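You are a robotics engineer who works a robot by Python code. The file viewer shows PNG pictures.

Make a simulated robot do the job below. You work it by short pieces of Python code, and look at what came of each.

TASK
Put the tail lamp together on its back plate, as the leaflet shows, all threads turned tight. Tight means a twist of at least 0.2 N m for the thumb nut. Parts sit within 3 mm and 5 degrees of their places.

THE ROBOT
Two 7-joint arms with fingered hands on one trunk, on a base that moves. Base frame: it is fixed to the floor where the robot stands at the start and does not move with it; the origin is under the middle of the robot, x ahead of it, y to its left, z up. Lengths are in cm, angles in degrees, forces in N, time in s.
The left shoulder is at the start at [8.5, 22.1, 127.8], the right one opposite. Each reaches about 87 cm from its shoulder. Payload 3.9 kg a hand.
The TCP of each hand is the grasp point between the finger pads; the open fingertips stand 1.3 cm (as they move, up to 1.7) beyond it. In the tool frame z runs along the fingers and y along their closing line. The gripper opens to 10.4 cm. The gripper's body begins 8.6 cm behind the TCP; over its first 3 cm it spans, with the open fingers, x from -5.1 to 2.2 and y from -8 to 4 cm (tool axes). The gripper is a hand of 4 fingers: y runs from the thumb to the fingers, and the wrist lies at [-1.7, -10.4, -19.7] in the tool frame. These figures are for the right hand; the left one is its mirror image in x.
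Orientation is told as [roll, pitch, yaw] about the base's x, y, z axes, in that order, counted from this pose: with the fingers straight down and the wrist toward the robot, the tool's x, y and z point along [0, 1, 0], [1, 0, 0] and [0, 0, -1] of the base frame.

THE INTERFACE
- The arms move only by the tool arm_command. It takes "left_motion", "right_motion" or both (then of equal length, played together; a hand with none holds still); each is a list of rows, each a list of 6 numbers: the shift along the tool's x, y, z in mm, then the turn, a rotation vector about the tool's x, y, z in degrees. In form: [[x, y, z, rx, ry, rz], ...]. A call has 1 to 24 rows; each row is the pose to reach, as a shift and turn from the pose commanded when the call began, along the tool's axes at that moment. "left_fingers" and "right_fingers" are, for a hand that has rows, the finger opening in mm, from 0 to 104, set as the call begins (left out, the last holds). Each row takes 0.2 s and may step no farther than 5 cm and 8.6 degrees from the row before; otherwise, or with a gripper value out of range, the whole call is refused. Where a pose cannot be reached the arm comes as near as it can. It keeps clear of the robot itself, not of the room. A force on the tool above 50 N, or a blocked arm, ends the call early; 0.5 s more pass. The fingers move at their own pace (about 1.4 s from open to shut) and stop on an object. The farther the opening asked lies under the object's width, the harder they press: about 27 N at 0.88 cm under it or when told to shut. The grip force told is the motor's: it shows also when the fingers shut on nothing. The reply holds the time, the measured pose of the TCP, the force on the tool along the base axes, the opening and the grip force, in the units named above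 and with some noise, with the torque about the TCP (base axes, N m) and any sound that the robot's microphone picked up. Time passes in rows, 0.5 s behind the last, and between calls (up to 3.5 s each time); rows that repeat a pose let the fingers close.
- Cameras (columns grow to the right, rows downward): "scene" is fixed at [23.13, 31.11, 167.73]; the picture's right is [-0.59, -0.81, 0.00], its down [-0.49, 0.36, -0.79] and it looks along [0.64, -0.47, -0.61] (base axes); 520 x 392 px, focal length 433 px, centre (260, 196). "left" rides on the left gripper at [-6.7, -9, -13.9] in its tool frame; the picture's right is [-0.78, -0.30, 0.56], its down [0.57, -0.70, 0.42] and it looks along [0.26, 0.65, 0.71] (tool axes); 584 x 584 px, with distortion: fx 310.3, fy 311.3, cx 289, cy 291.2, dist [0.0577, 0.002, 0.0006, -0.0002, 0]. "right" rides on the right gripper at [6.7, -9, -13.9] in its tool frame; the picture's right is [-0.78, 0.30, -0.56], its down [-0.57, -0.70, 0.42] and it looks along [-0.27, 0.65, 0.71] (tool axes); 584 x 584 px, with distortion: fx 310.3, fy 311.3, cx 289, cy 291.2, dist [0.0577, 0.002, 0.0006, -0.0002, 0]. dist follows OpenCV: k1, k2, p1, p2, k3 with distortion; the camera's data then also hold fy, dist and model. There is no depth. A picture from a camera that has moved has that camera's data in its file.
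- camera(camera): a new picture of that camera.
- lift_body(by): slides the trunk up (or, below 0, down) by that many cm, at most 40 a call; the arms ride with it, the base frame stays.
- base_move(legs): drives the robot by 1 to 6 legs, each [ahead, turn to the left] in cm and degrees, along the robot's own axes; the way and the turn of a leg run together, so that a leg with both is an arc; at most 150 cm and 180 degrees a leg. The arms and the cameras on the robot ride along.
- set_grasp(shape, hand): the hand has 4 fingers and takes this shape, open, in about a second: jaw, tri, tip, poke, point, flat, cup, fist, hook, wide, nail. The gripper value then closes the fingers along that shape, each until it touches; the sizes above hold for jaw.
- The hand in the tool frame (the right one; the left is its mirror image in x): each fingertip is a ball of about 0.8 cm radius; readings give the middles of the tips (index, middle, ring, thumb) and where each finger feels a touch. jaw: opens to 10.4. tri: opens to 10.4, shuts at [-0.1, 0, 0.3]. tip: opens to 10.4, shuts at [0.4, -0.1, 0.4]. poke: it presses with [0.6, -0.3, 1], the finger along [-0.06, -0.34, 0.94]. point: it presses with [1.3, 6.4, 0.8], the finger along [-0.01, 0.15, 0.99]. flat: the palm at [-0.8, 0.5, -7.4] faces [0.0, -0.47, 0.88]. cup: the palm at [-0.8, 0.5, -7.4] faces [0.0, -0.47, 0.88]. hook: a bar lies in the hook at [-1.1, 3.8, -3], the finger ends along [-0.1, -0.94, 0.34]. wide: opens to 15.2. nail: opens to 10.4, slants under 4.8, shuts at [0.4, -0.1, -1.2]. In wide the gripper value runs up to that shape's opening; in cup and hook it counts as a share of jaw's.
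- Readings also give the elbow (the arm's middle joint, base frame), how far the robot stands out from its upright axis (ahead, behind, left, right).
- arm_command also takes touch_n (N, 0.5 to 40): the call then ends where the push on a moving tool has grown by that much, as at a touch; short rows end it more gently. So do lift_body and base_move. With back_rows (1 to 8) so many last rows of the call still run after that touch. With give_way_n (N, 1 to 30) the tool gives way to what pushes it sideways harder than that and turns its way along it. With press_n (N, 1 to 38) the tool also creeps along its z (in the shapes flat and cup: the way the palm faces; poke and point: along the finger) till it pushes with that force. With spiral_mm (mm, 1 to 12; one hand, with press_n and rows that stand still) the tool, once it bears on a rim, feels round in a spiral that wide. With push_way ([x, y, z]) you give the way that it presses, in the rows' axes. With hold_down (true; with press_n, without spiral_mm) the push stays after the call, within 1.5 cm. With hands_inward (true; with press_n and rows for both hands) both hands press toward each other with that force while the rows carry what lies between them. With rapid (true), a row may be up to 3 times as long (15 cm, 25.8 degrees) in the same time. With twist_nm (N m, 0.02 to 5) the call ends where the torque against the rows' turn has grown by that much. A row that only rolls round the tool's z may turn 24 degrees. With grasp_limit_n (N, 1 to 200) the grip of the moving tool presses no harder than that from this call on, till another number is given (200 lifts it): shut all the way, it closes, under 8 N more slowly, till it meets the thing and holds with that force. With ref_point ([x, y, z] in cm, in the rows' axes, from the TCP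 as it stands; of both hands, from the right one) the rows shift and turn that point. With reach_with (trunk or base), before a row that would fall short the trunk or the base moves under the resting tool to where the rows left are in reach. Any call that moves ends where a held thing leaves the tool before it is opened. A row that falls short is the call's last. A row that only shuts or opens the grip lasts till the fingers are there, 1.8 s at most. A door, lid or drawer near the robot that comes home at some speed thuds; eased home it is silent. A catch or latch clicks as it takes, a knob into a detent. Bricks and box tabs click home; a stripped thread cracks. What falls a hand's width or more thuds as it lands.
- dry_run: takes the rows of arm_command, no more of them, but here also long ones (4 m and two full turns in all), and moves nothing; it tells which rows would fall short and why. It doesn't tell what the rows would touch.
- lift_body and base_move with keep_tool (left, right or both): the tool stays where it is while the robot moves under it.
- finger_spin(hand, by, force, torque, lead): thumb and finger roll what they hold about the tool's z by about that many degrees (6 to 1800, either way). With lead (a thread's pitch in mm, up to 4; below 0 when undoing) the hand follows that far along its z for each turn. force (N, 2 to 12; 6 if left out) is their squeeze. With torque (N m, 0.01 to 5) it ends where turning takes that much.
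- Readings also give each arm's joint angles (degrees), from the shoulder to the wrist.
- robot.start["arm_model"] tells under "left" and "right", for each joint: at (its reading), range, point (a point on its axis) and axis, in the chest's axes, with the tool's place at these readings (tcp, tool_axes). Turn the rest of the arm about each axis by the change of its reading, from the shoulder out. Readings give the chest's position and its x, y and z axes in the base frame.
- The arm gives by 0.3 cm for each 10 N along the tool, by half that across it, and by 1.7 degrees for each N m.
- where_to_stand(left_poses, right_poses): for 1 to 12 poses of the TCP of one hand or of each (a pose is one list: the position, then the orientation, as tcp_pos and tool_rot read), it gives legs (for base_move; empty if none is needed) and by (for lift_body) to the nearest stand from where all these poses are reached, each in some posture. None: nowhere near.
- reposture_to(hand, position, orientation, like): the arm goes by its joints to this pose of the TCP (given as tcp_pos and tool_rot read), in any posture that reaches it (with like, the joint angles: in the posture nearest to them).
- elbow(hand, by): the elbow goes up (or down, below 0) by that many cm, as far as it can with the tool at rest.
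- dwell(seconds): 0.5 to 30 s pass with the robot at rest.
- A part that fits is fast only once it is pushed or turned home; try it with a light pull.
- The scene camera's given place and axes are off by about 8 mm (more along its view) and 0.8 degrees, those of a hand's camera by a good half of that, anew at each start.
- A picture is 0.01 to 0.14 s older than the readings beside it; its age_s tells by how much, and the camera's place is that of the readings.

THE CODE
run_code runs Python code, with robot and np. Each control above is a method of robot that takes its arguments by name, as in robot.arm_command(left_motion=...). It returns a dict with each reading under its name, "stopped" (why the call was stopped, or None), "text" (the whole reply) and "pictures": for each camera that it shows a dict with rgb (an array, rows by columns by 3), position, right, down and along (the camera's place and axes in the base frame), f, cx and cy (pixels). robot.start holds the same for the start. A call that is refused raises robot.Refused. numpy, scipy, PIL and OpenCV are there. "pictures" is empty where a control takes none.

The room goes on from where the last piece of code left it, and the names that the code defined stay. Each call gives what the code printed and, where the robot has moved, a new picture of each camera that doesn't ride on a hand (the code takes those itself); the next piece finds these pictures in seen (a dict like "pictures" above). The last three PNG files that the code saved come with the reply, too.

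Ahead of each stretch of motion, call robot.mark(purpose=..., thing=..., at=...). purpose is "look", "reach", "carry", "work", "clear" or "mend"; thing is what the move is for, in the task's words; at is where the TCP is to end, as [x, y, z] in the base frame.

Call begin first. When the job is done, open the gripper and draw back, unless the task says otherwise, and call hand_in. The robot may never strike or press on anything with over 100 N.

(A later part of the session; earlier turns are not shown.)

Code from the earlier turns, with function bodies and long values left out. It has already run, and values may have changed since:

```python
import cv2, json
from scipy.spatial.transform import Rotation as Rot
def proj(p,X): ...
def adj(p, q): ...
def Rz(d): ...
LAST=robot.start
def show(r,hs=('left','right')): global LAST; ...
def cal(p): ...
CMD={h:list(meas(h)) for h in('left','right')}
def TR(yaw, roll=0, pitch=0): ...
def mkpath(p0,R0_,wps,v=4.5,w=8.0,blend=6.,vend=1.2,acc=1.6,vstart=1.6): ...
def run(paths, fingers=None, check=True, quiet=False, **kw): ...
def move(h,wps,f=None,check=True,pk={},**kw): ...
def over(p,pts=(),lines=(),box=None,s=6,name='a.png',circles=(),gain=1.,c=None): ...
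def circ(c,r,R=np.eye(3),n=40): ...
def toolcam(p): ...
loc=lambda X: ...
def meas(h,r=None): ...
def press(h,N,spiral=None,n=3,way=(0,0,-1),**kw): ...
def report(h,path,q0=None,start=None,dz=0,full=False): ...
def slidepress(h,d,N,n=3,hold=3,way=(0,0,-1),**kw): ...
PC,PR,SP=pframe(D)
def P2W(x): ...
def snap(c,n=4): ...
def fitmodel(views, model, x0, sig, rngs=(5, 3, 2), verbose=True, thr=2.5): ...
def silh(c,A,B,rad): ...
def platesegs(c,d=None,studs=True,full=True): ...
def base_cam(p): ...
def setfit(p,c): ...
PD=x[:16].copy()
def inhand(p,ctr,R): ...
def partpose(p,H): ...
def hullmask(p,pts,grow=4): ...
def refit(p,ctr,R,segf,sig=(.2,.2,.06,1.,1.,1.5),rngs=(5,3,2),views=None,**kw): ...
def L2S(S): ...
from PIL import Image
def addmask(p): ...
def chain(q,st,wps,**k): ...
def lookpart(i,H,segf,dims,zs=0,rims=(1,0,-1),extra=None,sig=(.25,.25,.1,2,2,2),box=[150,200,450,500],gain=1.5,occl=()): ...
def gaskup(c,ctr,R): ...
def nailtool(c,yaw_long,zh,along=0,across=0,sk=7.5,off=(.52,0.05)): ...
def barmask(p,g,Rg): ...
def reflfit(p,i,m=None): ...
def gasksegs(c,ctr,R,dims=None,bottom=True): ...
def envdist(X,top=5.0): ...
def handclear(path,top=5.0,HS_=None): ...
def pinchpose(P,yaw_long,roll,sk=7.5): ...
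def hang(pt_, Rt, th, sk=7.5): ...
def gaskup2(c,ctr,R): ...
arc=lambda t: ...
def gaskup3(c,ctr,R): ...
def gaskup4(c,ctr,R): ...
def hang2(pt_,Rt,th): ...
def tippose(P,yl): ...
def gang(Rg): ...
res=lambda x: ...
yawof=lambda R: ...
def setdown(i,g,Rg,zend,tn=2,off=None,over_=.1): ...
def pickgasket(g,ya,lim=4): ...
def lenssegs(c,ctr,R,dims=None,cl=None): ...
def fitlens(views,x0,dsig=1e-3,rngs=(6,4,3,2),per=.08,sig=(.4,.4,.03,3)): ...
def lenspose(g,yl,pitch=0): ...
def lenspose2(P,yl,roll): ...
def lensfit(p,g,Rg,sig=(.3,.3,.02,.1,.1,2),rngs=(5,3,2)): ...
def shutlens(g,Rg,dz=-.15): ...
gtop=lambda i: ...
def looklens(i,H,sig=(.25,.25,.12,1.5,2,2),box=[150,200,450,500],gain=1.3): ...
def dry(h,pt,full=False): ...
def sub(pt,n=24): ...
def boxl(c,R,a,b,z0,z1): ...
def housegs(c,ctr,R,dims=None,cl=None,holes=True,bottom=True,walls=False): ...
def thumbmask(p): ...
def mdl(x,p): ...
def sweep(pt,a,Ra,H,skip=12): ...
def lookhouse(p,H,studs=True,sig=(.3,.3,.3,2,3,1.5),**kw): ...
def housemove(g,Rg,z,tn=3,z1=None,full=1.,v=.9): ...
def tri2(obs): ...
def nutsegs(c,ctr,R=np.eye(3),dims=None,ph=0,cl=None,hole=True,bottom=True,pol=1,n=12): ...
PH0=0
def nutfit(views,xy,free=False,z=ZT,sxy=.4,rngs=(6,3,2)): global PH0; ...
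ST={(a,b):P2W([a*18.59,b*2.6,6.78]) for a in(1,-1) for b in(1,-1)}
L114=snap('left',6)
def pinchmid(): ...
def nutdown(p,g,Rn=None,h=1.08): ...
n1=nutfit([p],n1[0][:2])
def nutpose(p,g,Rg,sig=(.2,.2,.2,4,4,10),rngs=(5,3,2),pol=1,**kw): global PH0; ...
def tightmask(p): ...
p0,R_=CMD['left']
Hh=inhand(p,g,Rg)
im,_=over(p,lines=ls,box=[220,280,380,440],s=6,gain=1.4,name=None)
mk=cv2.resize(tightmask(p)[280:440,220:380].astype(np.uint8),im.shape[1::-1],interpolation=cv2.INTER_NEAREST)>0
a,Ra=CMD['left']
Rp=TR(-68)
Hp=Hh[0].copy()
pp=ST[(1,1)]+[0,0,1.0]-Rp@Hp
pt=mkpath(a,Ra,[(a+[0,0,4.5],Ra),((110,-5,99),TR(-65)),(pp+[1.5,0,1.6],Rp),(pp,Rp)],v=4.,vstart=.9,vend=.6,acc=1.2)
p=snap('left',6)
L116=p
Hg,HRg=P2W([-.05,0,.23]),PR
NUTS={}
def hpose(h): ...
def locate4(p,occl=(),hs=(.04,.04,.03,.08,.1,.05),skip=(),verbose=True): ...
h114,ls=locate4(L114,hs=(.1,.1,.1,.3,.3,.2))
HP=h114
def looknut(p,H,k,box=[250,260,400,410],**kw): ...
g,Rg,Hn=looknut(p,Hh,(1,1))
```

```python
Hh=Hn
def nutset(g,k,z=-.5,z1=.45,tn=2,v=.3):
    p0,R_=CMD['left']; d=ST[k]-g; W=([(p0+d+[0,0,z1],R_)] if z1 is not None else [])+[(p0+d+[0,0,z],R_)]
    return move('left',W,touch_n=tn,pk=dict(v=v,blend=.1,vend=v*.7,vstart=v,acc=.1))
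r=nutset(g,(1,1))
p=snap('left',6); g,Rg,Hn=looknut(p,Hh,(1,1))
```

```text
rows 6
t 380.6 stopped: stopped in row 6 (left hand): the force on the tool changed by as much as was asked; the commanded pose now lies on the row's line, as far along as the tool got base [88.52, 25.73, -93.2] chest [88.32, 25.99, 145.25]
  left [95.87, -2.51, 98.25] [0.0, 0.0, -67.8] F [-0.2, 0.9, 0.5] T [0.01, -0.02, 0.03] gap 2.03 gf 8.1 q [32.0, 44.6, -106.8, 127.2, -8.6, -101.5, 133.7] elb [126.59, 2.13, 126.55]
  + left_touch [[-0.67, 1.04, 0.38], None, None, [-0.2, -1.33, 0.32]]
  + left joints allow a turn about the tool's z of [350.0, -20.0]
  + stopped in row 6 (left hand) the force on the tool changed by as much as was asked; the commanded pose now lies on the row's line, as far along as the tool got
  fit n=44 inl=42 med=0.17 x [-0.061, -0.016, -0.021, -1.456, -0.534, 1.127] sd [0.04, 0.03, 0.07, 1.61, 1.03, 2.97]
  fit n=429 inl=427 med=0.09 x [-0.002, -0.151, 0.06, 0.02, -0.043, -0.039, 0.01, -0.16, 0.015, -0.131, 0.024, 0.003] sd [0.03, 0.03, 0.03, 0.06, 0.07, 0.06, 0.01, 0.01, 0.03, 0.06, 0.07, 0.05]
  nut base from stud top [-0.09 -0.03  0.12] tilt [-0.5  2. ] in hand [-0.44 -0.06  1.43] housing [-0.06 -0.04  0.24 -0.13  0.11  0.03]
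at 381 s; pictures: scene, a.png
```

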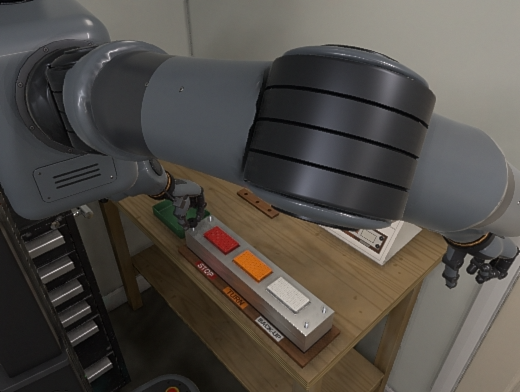

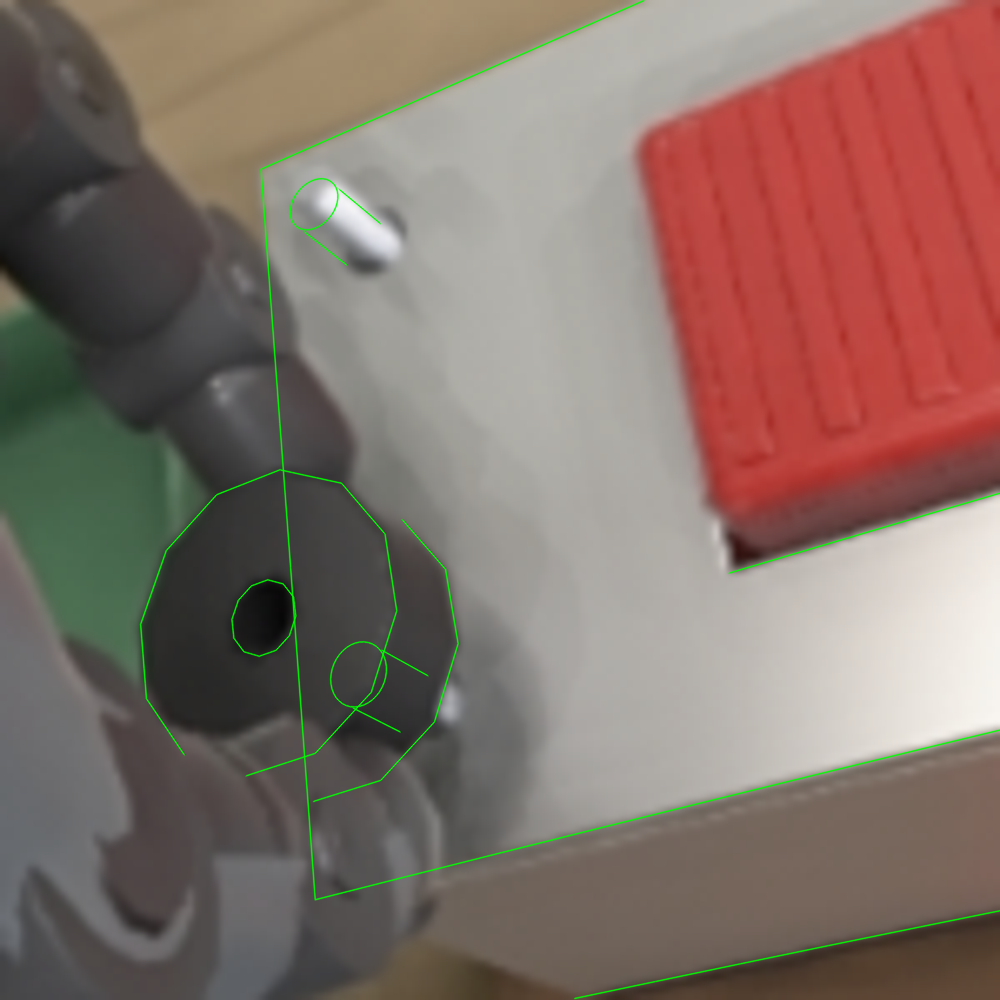

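```python
Hh=Hn
robot.mark(purpose='work',thing='thumb nut 1',at=[95.95,-2.5,98.1])
r=slidepress('left',PR@np.array([.1,.03,0]),2.5,n=2,hold=3)
p=snap('left',6); g,Rg,Hn=looknut(p,Hh,(1,1))
```

```text
t 381.9 stopped: None base [88.52, 25.73, -93.2] chest [88.3, 26.01, 145.25]
  left [95.91, -2.61, 98.29] [0.0, -0.1, -67.8] F [-0.8, 0.2, 3.5] T [-0.05, 0.02, -0.01] gap 2.08 gf 7.7 q [31.9, 44.8, -106.9, 127.1, -8.9, -101.4, 133.8] elb [126.46, 2.11, 126.5]
  + left_mean force [-0.4, -0.07, 2.33]
  + left_touch [[-0.73, 1.05, 0.42], None, None, [-0.1, -1.3, 0.32]]
  + right_mean force [-0.11, 0.03, 0.05]
  + left joints allow a turn about the tool's z of [360.0, -20.0]
  moved [ 0.14 -0.07 -0.13] now [95.9  -2.65 98.28]
  fit n=42 inl=42 med=0.15 x [0.052, 0.002, 0.065, 1.032, 1.829, -1.245] sd [0.05, 0.03, 0.07, 1.57, 1.03, 2.92]
  fit n=431 inl=427 med=0.08 x [-0.021, -0.07, -0.081, 0.025, -0.031, -0.051, 0.009, -0.149, 0.008, -0.137, 0.063, 0.0] sd [0.03, 0.03, 0.03, 0.06, 0.07, 0.05, 0.01, 0.01, 0.03, 0.06, 0.07, 0.05]
  nut base from stud top [0.03 0.04 0.14] tilt [1.2 1. ] in hand [-0.41 -0.08  1.36] housing [-0.06 -0.03  0.23 -0.14  0.15  0.03]
at 382 s; pictures: scene, a.png
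```

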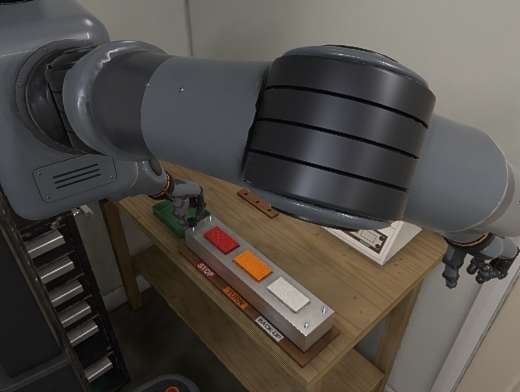

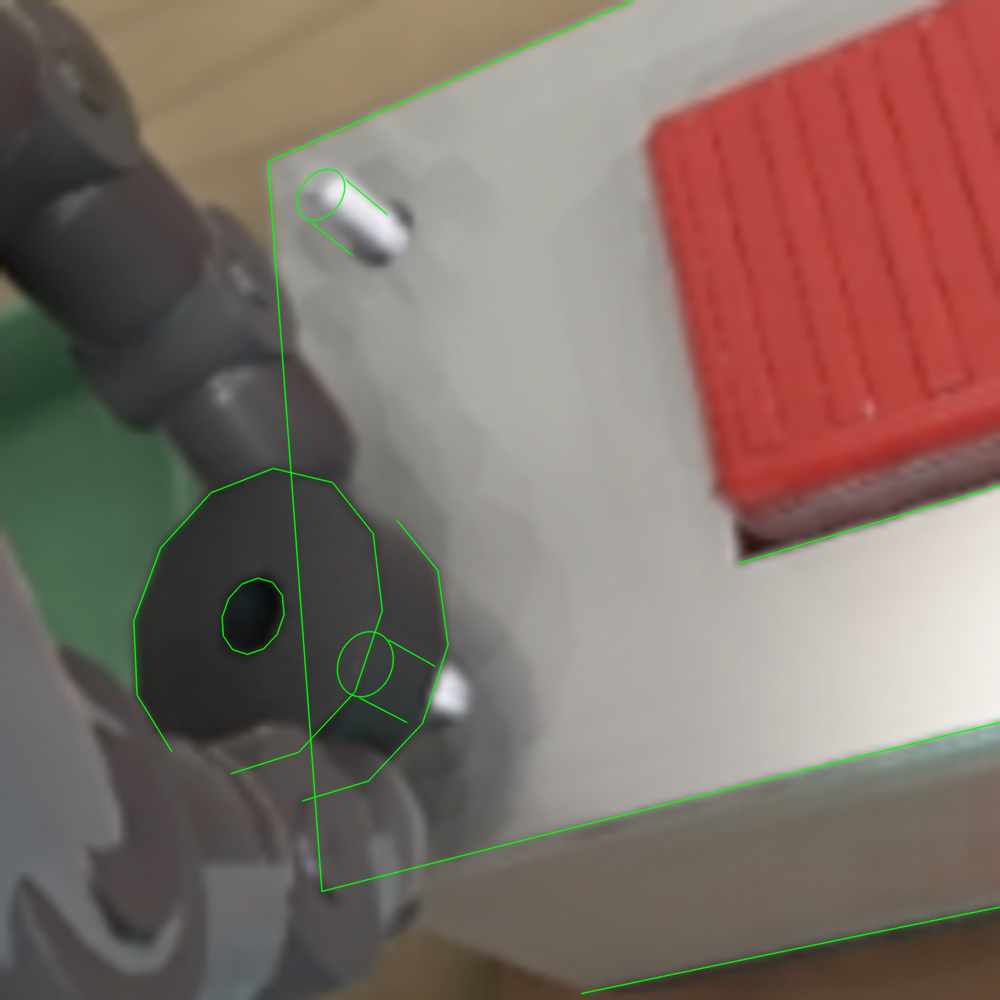

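```python
def wristturn(deg,Hp,step=7.5,**kw):
    p0,R_=CMD['left']; piv=p0+R_@Hp; n=int(np.ceil(abs(deg)/step)); pt=[]
    for i in range(1,n+1):
        dR=Rz(-deg*i/n); pt.append((piv+dR@(p0-piv),dR@R_))
    report('left',pt); return run({'left':pt},**kw)
r=wristturn(60,Hn[0],press_n=2.5); print(r['text'][-300:])
p=snap('left',6); Hq=(Hn[0],Hn[1]); g,Rg,Hn=looknut(p,Hq,(1,1))
```

```text
left rows 8 link-axis dist {'chest': 32.6, 'studs': 23.6, 'bench': 24.5, 'leaf': 45.6} min elbow z 128.0 ikerr 0.0 margins [100  70  21  14 136  19  42] end q [  53   62 -125  128  -27  -51  105] elb [131.  -2. 138.]
t 384.0 stopped: None base [88.52, 25.73, -93.2] chest [88.31, 25.99, 145.25]
  left [95.76, -3.06, 98.19] [0.4, -0.2, -127.9] F [0.2, 0.1, 1.6] T [0.0, 0.01, -0.03] gap 2.2 gf 8.5 q [49.8, 63.1, -122.8, 128.6, -28.1, -52.1, 102.7] elb [131.77, -1.08, 136.97]
  + left_touch [[-0.79, 1.1, 0.35], None, None, [-0.2, -1.29, 0.18]]
  + left joints allow a turn about the tool's z of [290.0, -120.0]
 turn about the tool's z of: [290.0, -120.0]
trunk travel left (down, up): [-90.6, 3.4]
robot x, y, heading: [88.52, 25.73, -93.2]
stands out: [58.5, 23.5, 52.6, 56.6]
chest position: [88.31, 25.99, 145.25]
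chest axes: [[-0.0568, -0.9984, -0.0002], [0.9984, -0.0568, 0.0001], [-0.0001, -0.0002, 1.0]]
  fit n=41 inl=40 med=0.13 x [-0.031, 0.043, 0.01, -1.048, -2.271, 0.651] sd [0.02, 0.05, 0.07, 0.99, 1.66, 3.09]
  fit n=584 inl=577 med=0.08 x [-0.059, -0.105, -0.034, 0.008, 0.018, -0.074, 0.028, -0.002, -0.02, -0.018, -0.083, -0.014] sd [0.03, 0.03, 0.03, 0.06, 0.06, 0.04, 0.02, 0.01, 0.02, 0.04, 0.07, 0.04]
  nut base from stud top [0.1  0.18 0.09] tilt [-1.1  0.9] in hand [-0.42 -0.1   1.35] housing [-0.04  0.11  0.2  -0.02  0.    0.01]
at 384 s; pictures: scene, a.png
```

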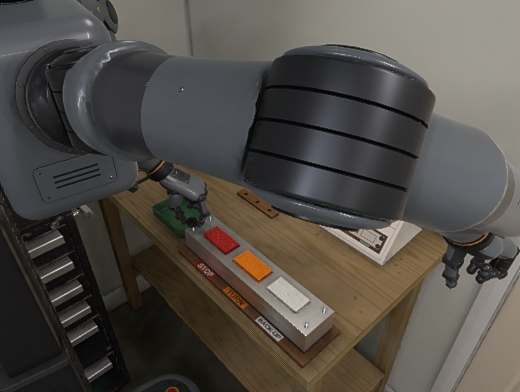

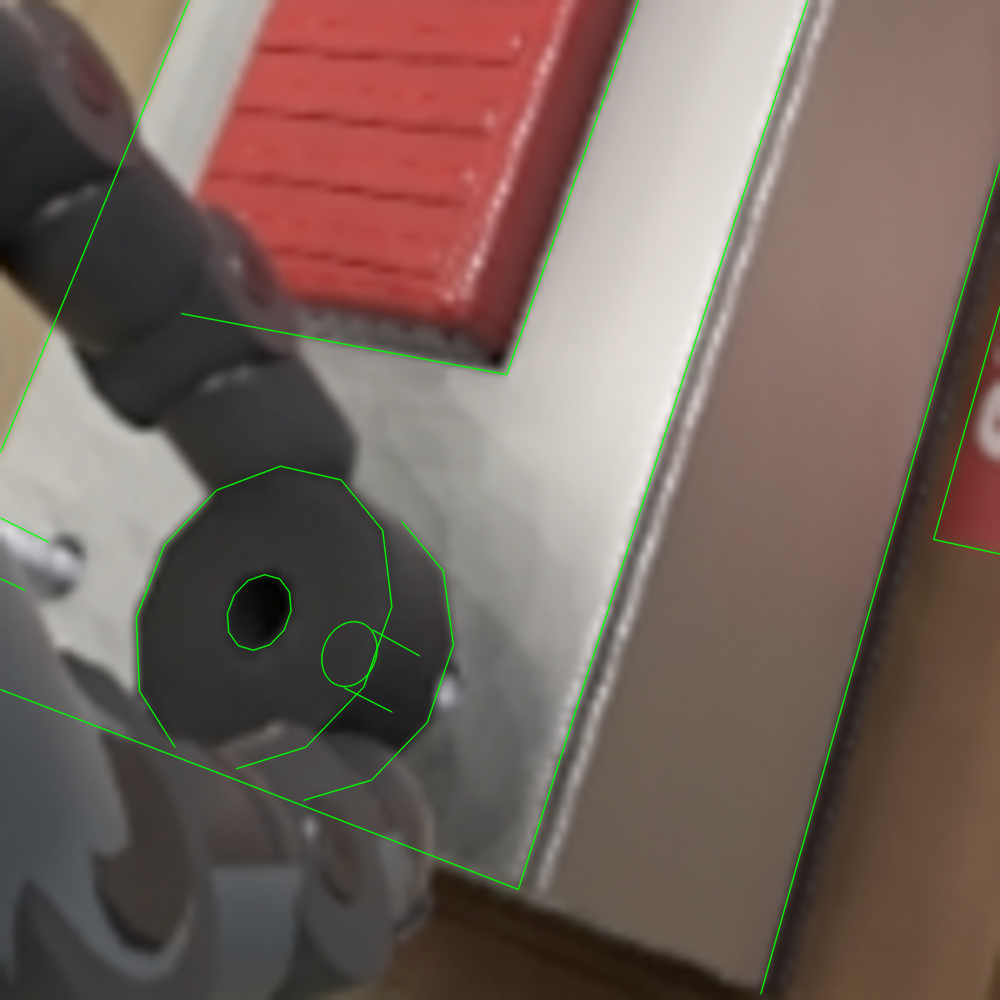

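```python
Hh=Hn; L117=p
p0,R_=CMD['left']
r=run({'left':[(p0+[0,0,.25],R_)]*4},check=False)
p=snap('left',6); g,Rg,Hn=looknut(p,Hh,(1,1))
```

```text
t 384.9 stopped: None base [88.52, 25.73, -93.2] chest [88.31, 26.0, 145.25]
  left [95.79, -2.94, 98.51] [0.3, -0.2, -127.8] F [0.6, -0.1, -0.8] T [0.01, 0.0, 0.0] gap 2.18 gf 8.2 q [49.9, 63.3, -122.7, 129.0, -27.9, -52.2, 102.6] elb [132.05, -1.02, 136.87]
  + left_mean force [0.09, 0.15, -0.44]
  + left_touch [[-0.81, 1.09, 0.42], None, None, [-0.14, -1.3, 0.32]]
  + right_mean force [0.03, -0.21, 0.26]
  + left joints allow a turn about the tool's z of [280.0, -120.0]
  err [-0.1  0.2  0. ] [-0.22 -0.17  0.18]
  fit n=40 inl=39 med=0.11 x [0.029, 0.017, -0.007, 1.218, -0.069, -0.602] sd [0.02, 0.05, 0.07, 1.04, 1.68, 3.0]
  fit n=582 inl=581 med=0.09 x [-0.184, -0.041, 0.108, 0.011, 0.023, -0.008, 0.02, 0.002, -0.017, 0.008, -0.103, -0.017] sd [0.03, 0.03, 0.03, 0.06, 0.06, 0.04, 0.02, 0.01, 0.02, 0.04, 0.07, 0.04]
  nut base from stud top [0.13 0.24 0.28] tilt [-1.2 -0.3] in hand [-0.42 -0.15  1.36] housing [-0.05  0.12  0.21  0.01 -0.02  0.01]
at 385 s; pictures: scene, a.png
```

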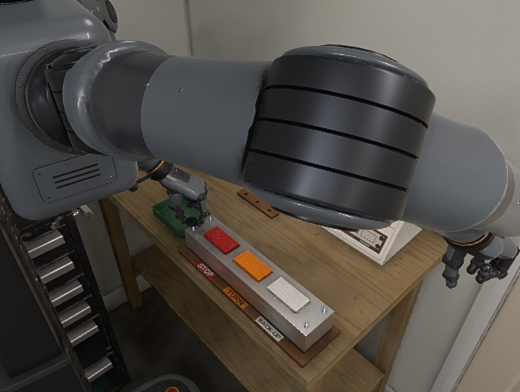

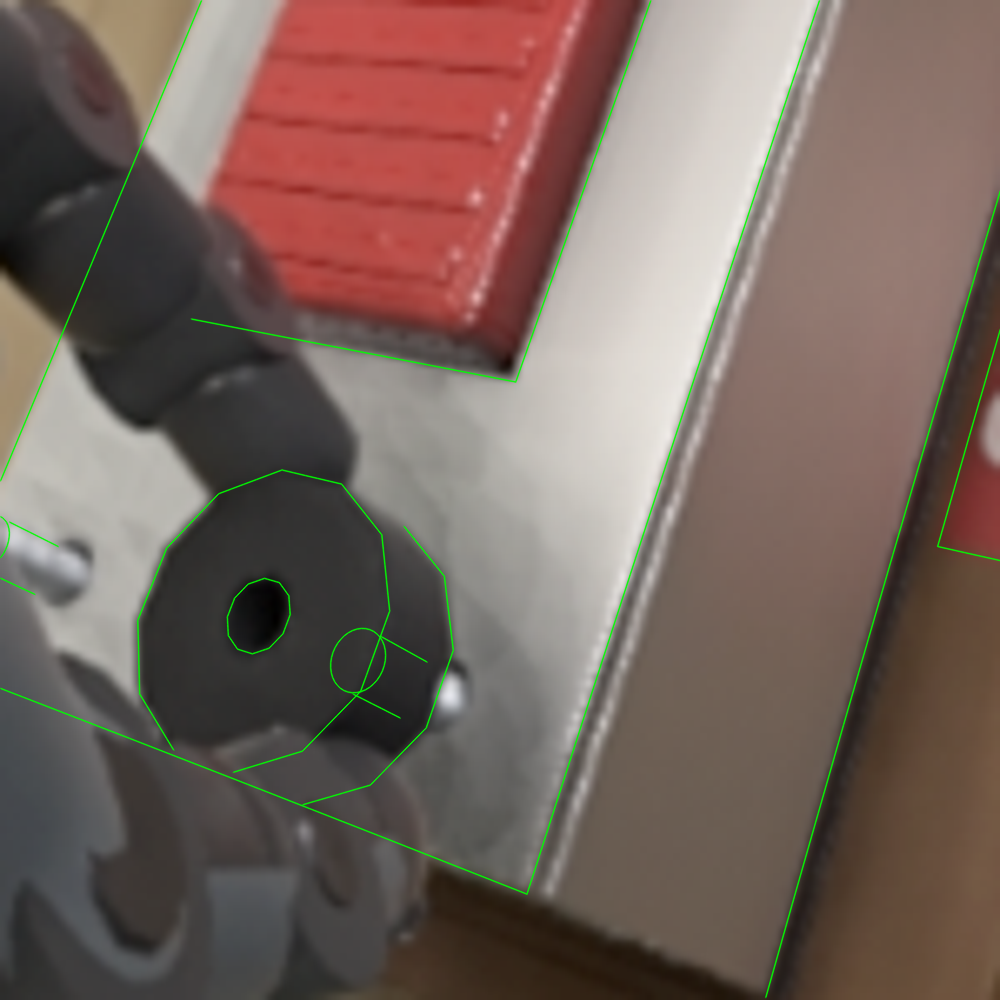

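```python
L118=p
def studov(P,hp,k,nm,half=22,gn=None):
    g_,R_=hpose(hp); c=cal(P); u=proj(c,(ST[k]-[0,0,.8])[None])[0].astype(int)
    ls=[circ(g_+R_@[k[0]*18.6,k[1]*2.6,5.375],.39),circ(ST[k],.29),circ(ST[k]-[0,0,1.18],.29)]
    a,_=over(P,lines=ls,box=[u[0]-half,u[1]-half,u[0]+half,u[1]+half],s=12,name=None); b,_=over(P,box=[u[0]-half,u[1]-half,u[0]+half,u[1]+half],s=12,name=None)
    return np.hstack([a,b])
Image.fromarray(np.vstack([studov(L116,np.array([-.05,-.05,.23,-.1,.07,.03]),k,'') for k in((1,1),(1,-1))])).save('a.png')
Image.fromarray(np.vstack([studov(L118,np.array([-.05,.12,.21,0,0,0]),k,'') for k in((1,1),(1,-1))])).save('b.png')
h,ls=locate4(L118,occl=[list(circ(g+[0,0,1.6],1.35))+list(circ(g+[0,0,.5],1.35))]); over(L118,lines=ls,box=[180,0,584,500],s=2.6,name='c.png')
```

```text
fit n=580 inl=579 med=0.09 x [-0.184, -0.041, 0.108, 0.011, 0.023, -0.008, 0.02, 0.002, -0.017, 0.007, -0.102, -0.017] sd [0.03, 0.03, 0.03, 0.06, 0.06, 0.04, 0.02, 0.01, 0.02, 0.04, 0.07, 0.04]
at 385 s; pictures: a.png, b.png, c.png
```

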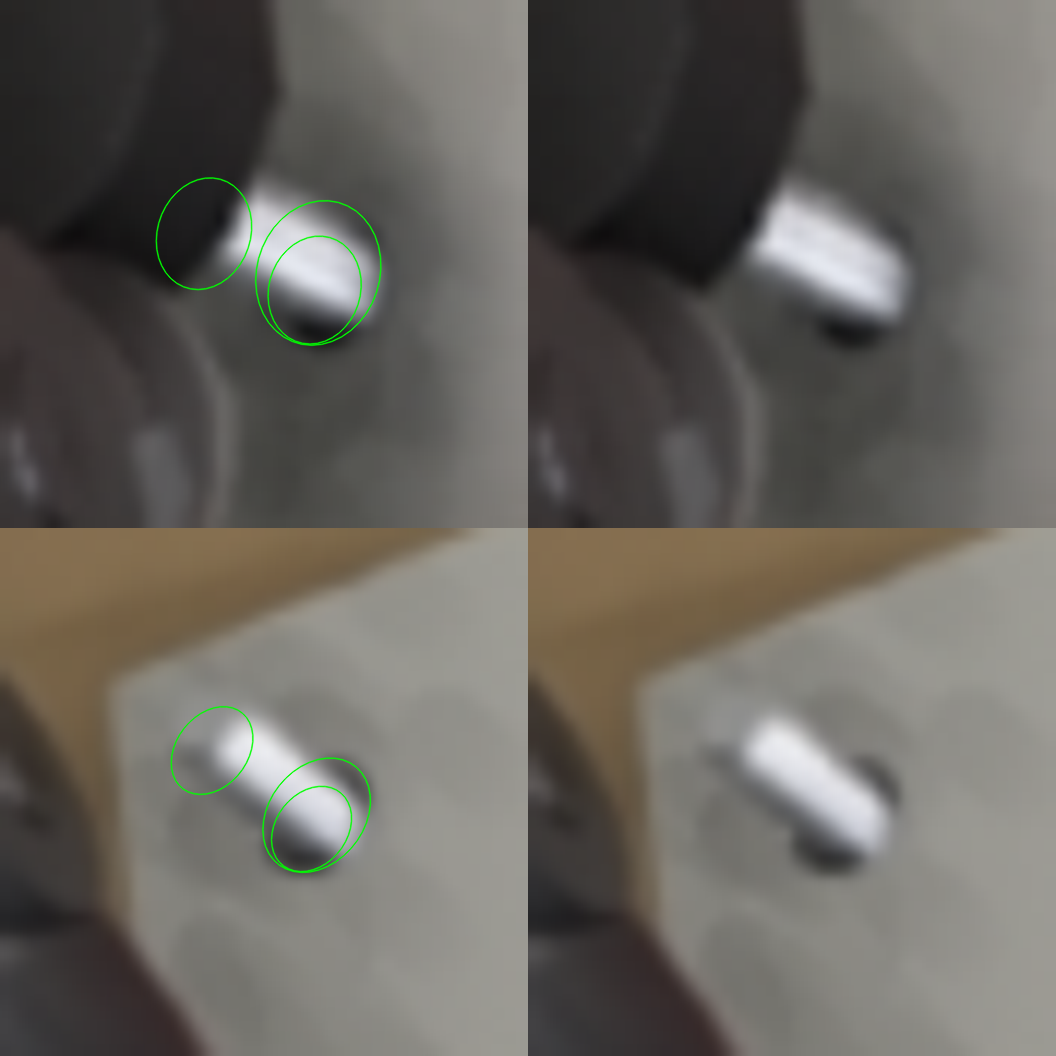

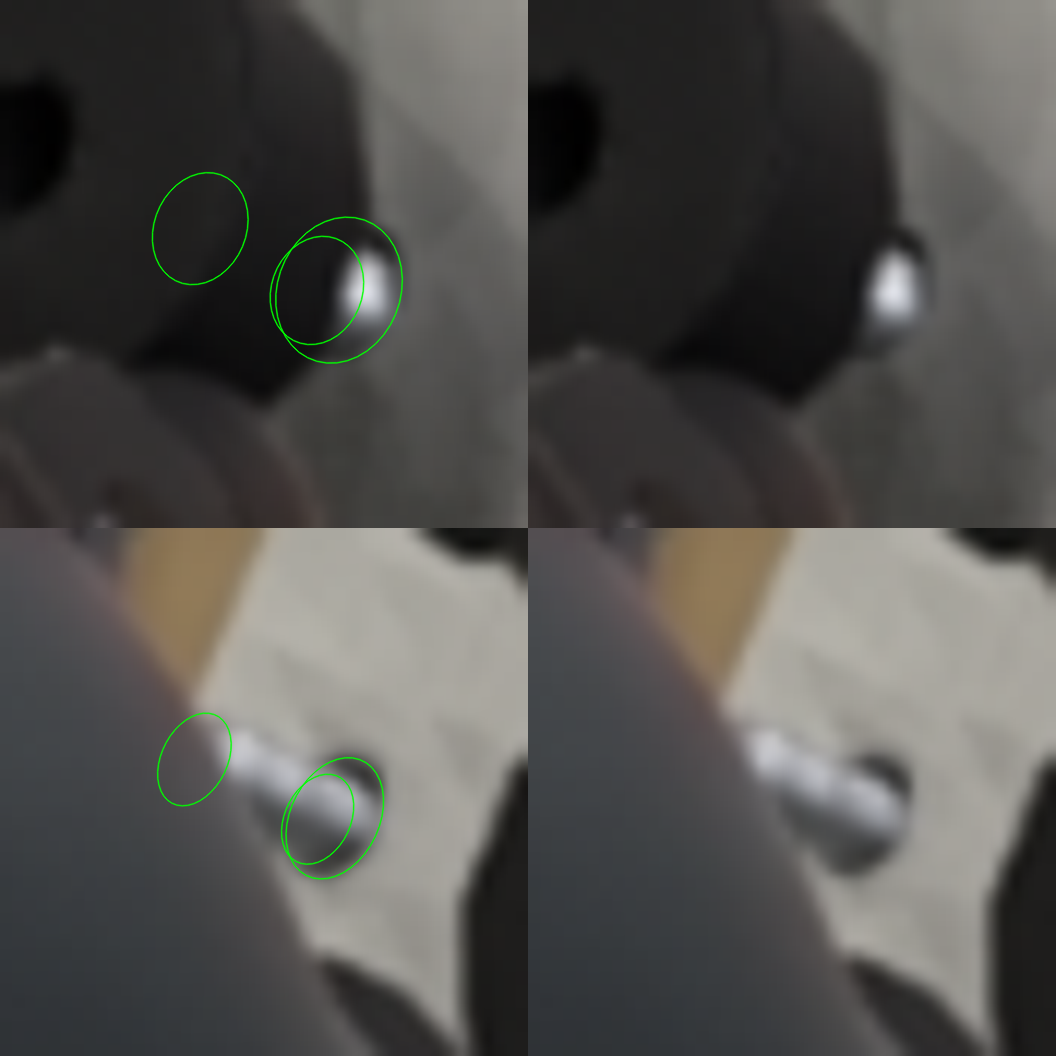

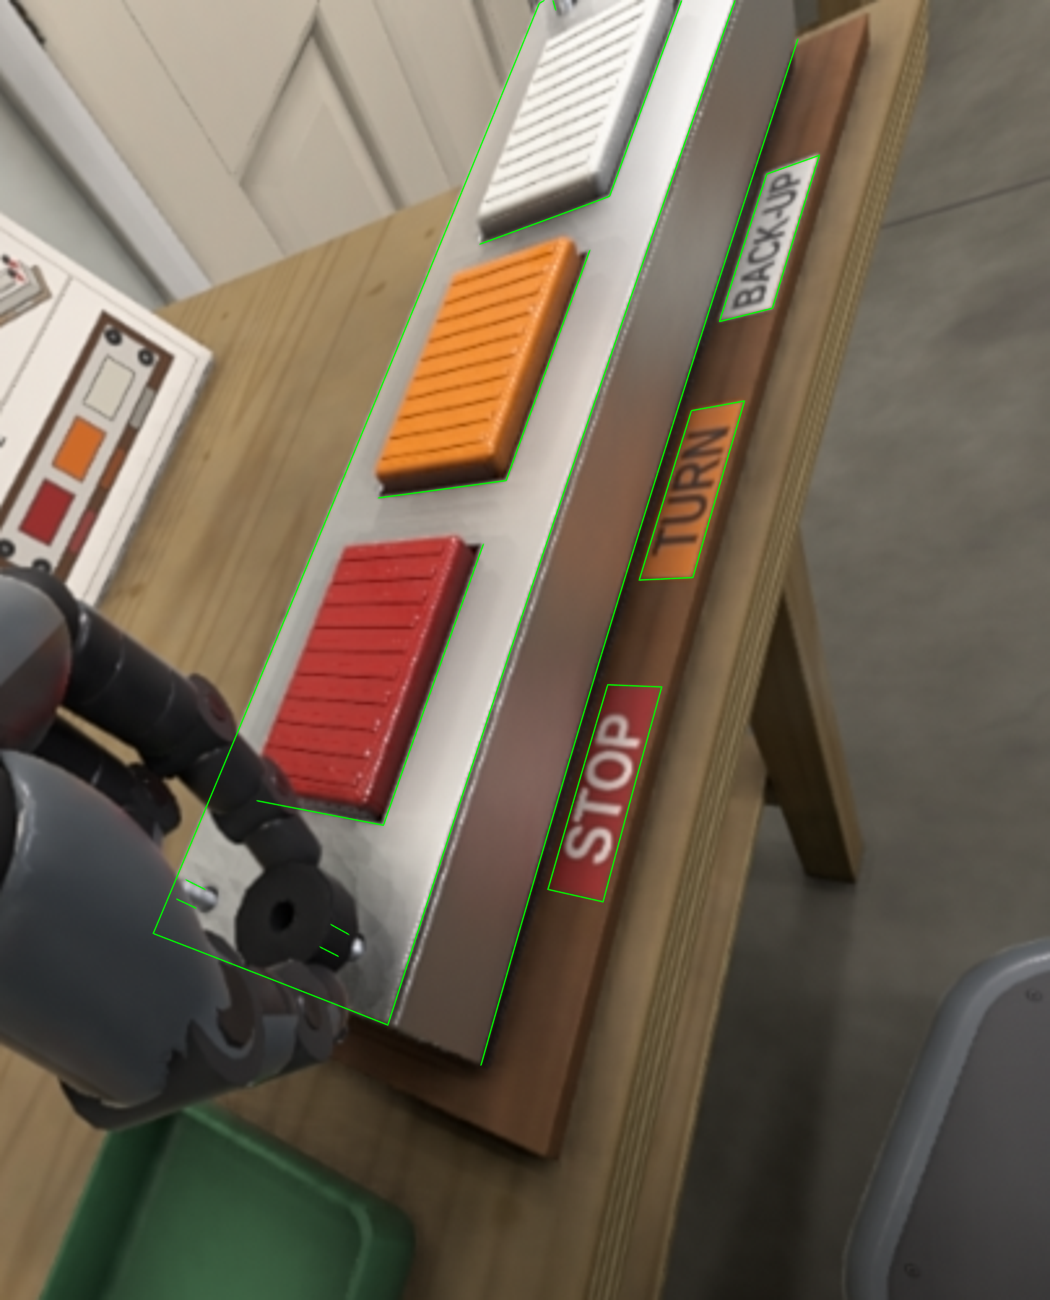

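```python
def holeoff(g,h,k):
    g_,R_=hpose(h); hole=g_+R_@[k[0]*18.6,k[1]*2.6,5.375]; d=PR.T@(g-hole); d[2]-=1.18; return d
def looknut(p,H,k,box=[250,260,400,410],**kw):
    g,Rg=partpose(p,H); g,Rg,ln=nutpose(p,g,Rg,sig=(.1,.1,.1,3,3,6),**kw); Hn=inhand(p,g,Rg)
    h,ls=locate4(p,occl=[list(circ(g+[0,0,1.6],1.35))+list(circ(g+[0,0,.5],1.35))],skip=list(ST),verbose=False); g,Rg=partpose(p,Hn); d=holeoff(g,h,k)
    print('  nut base from hole axis/stud top',d.round(2),'tilt',(PR.T@Rg[:,2]*57.3)[:2].round(1),'in hand',Hn[0],'housing',h)
    g_,R_=hpose(h); cl=Rg.T@(cal(p)['position']-g); over(p,lines=ls+L2S(nutsegs(cal(p),g,Rg,cl=cl))+[circ(g_+R_@[j[0]*18.6,j[1]*2.6,5.375],.39) for j in ST if j not in NUTS],box=box,s=1000/(box[2]-box[0]),gain=1.3)
    return g,Rg,Hn,d
g,Rg,Hn,d=looknut(L118,Hn,(1,1))
p0,R_=CMD['left']; sh=PR@np.array([-.17,-.1,0])
r=run({'left':[(p0+sh,R_),(p0+sh,R_)]},check=False)
r=press('left',2.5,n=4)
p=snap('left',6); g,Rg,Hn,d=looknut(p,Hn,(1,1))
```

```text
fit n=40 inl=39 med=0.08 x [0.002, 0.004, 0.005, 0.139, 0.008, -0.365] sd [0.02, 0.05, 0.07, 1.03, 1.68, 2.99]
  nut base from hole axis/stud top [0.17 0.12 0.31] tilt [-1.2 -0.5] in hand [-0.42 -0.16  1.36] housing [-0.04  0.12  0.21  0.01 -0.02  0.01]
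t 385.5 stopped: None base [88.52, 25.73, -93.2] chest [88.3, 25.99, 145.25]
  left [95.75, -3.06, 98.47] [0.3, -0.2, -127.8] F [-0.3, 0.2, -0.5] T [0.0, 0.03, 0.0] gap 2.17 gf 7.7 q [50.0, 63.0, -122.5, 128.8, -27.5, -52.3, 102.5] elb [131.75, -0.94, 136.93]
  + left_touch [[-0.71, 1.12, 0.45], None, None, [-0.07, -1.25, 0.24]]
  + left joints allow a turn about the tool's z of [280.0, -120.0]
  err [-0.01 -0.11  0.  ] [-0.18 -0.16  0.09]
t 386.5 stopped: None base [88.52, 25.73, -93.2] chest [88.32, 25.99, 145.25]
  left [95.67, -2.96, 98.17] [0.3, -0.2, -127.8] F [0.0, -0.2, -0.5] T [-0.02, 0.0, 0.05] gap 2.17 gf 8.1 q [49.7, 62.7, -122.3, 128.2, -27.7, -52.1, 102.7] elb [131.32, -1.15, 136.7]
  + left_mean force [-0.2, -0.13, -0.18]
  + left_touch [[-0.69, 1.15, 0.45], None, None, [-0.09, -1.25, 0.27]]
  + right_mean force [0.05, 0.02, 0.3]
  + left joints allow a turn about the tool's z of [280.0, -120.0]
  moved [-0.04 -0.05 -0.35] now [95.58 -3.09 98.14]
  fit n=39 inl=37 med=0.11 x [0.002, 0.003, 0.011, -0.019, -0.507, 0.157] sd [0.02, 0.05, 0.07, 1.04, 1.72, 2.99]
  nut base from hole axis/stud top [-0.   -0.02  0.02] tilt [-1.7 -0.5] in hand [-0.41 -0.17  1.34] housing [-0.05  0.11  0.2   0.    0.03  0.01]
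at 387 s; pictures: scene, a.png
```

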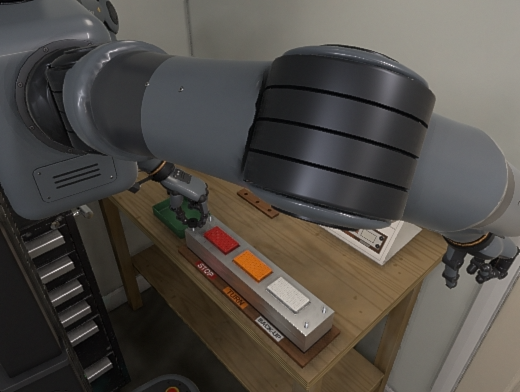

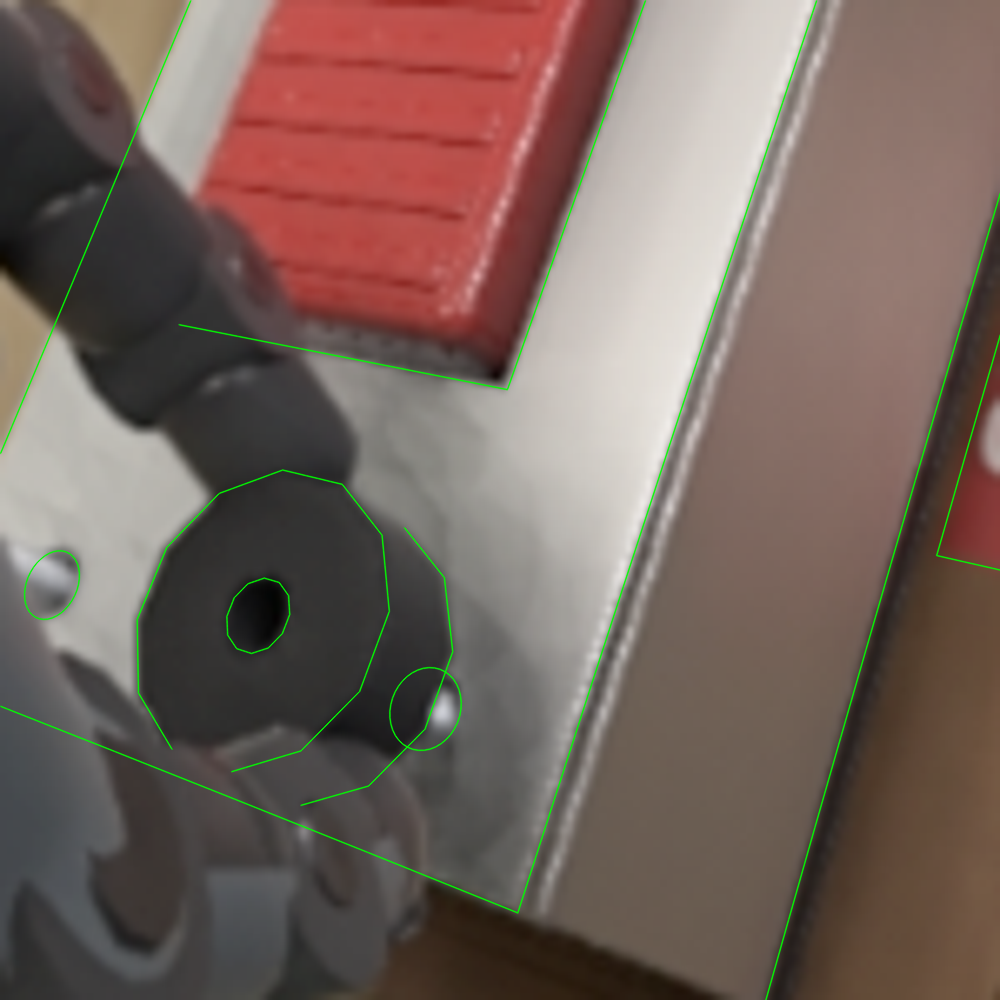

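```python
r=press('left',3,n=7)
p=snap('left',6); g,Rg,Hn,d=looknut(p,Hn,(1,1))
```

```text
t 388.3 stopped: None base [88.52, 25.73, -93.1] chest [88.49, 25.73, 145.28]
  left [95.71, -3.16, 97.26] [0.3, -0.2, -127.8] F [2.1, 0.0, 2.5] T [-0.03, 0.0, 0.02] gap 2.13 gf 8.1 q [48.7, 61.8, -122.0, 126.6, -28.3, -51.8, 103.2] elb [131.31, -1.21, 136.13]
  + left_mean force [0.69, -0.15, 0.3]
  + left_touch [[-0.72, 1.1, 0.28], None, None, [-0.05, -1.37, 0.27]]
  + right_mean force [0.09, -0.06, -0.03]
  + left joints allow a turn about the tool's z of [290.0, -90.0]
  moved [ 0.1   0.08 -0.9 ] now [95.68 -3.01 97.24]
  fit n=37 inl=36 med=0.18 x [0.054, -0.059, -0.011, -0.237, 1.414, -0.086] sd [0.02, 0.06, 0.07, 1.05, 1.82, 3.28]
  nut base from hole axis/stud top [ 0.03 -0.09 -0.8 ] tilt [-0.2 -0.3] in hand [-0.35 -0.14  1.36] housing [-0.05  0.11  0.2   0.01 -0.02  0.01]
at 388 s; pictures: scene, a.png
```

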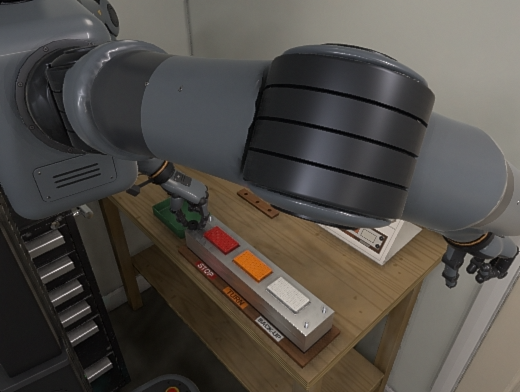

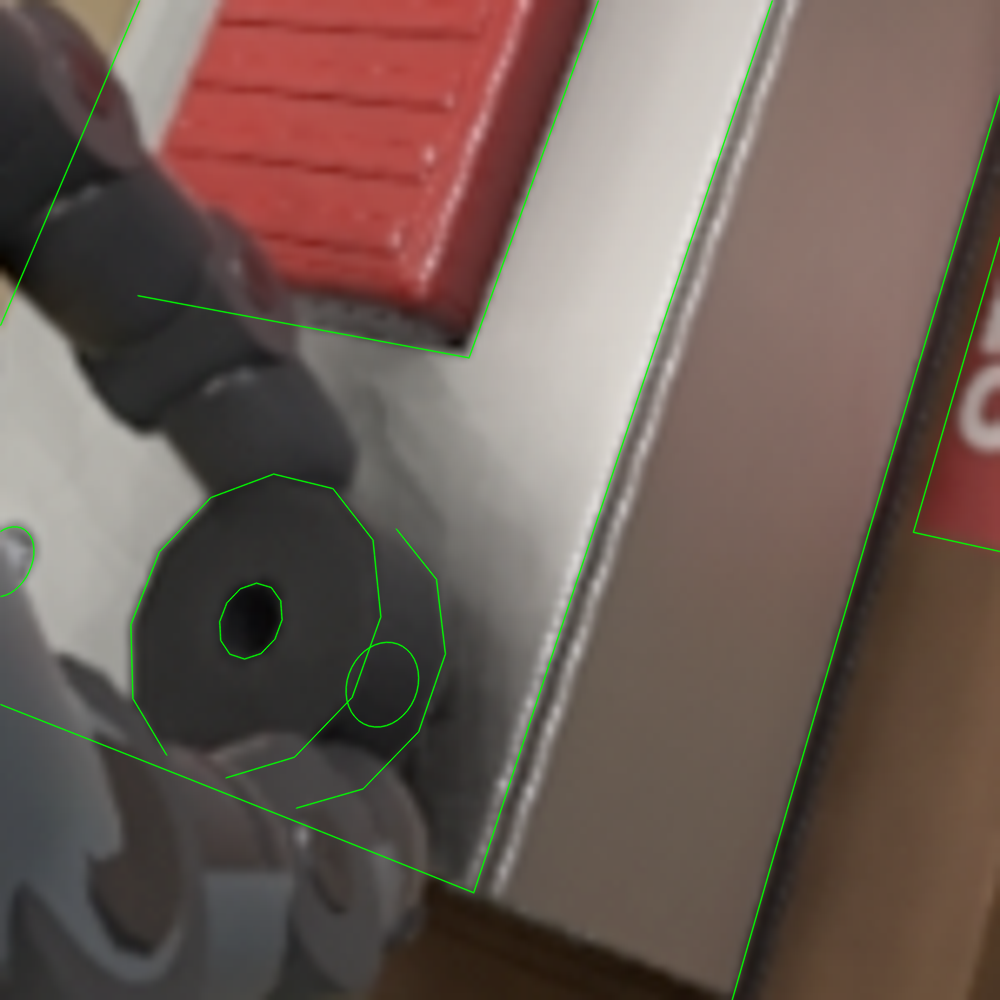

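```python
p0,R_=CMD['left']; Hh=Hn
r=run({'left':[(p0+[.07,0,.04],R_)]},check=False)
robot.mark(purpose='work',thing='thumb nut 1',at=[95.75,-3.1,97.0])
r=robot.finger_spin(hand='left',by=720,lead=1.0,torque=.28); show(r,['left']); print(r['text'][-700:]); print(r['left_fingertips'])
CMD['left']=[meas('left')[0],R_]
p=snap('left',6); g,Rg,Hn,d=looknut(p,Hh,(1,1))
s=snap('scene',8); over(s,box=[175,190,345,370],s=6,name='b.png',gain=1.2)
```

```text
t 388.6 stopped: None base [88.52, 25.73, -93.1] chest [88.47, 25.73, 145.27]
  left [95.72, -3.17, 97.28] [0.3, -0.2, -127.8] F [1.0, 0.4, 0.9] T [-0.01, 0.04, 0.05] gap 2.13 gf 7.7 q [48.8, 61.9, -122.0, 126.7, -28.3, -51.6, 103.2] elb [131.36, -0.86, 136.03]
  + left_touch [[-0.74, 1.06, 0.36], None, None, [-0.02, -1.35, 0.32]]
  + left joints allow a turn about the tool's z of [290.0, -90.0]
  err [-0.06 -0.   -0.01] [-0.06 -0.01  0.08]
t 432.8 stopped: None base [88.52, 25.73, -93.2] chest [88.34, 25.77, 145.38]
  left [95.54, -3.01, 97.2] [-0.4, 0.3, 51.7] F [0.0, 0.0, 0.0] T [0.0, 0.01, -0.01] gap 2.75 gf 0.0 q [46.5, 33.1, -82.9, 90.7, -105.2, 98.5, 35.3] elb [119.55, -5.61, 128.98]
  + left_mean force [0.09, 0.21, 0.31]
  + right_mean force [0.0, -0.12, 0.05]
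  + fingers rolled 720.0
  + strokes 5
l_rot: [-0.1, -0.1, -104.0]
right_wrist_force: [0.0, -0.4, 0.0]
right_mean force: [0.0, -0.12, 0.05]
right_ft_torque: [0.0, -0.02, 0.02]
right_finger_gap: 3.28
right_gripper_force: 0.0
right_shape: tri
right_fingertips: [[0.89, 2.44, 0.45], [-1.18, 2.42, 0.33], [-3.01, -0.73, -5.39], [-0.04, -2.46, 0.3]]
right_joint angles: [91.2, 100.5, -121.5, 99.0, -102.7, 23.1, -140.6]
right_elbow: [38.38, 13.68, 154.71]
trunk travel left (down, up): [-90.6, 3.4]
robot x, y, heading: [88.52, 25.73, -93.2]
stands out: [58.5, 23.5, 39.6, 56.6]
chest position: [88.34, 25.77, 145.38]
chest axes: [[-0.0568, -0.9984, -0.0001], [0.9984, -0.0568, 0.0001], [-0.0001, -0.0001, 1.0]]
fingers rolled: 720.0
strokes: 5
[[-0.88, 2.15, 0.49], [1.07, -0.26, -4.63], [2.95, -0.6, -5.4], [-0.01, -2.35, 0.31]]
  fit n=12 inl=7 med=0.53 x [0.08, 0.044, 0.044, -0.063, 1.822, -0.727] sd [0.04, 0.06, 0.08, 2.77, 2.37, 5.08]
  nut base from hole axis/stud top [ 0.22 -0.53 -0.94] tilt [2.  0.9] in hand [-0.36 -0.08  1.31] housing [-0.05  0.11  0.22 -0.01  0.    0.04]
at 433 s; pictures: scene, a.png, b.png
```

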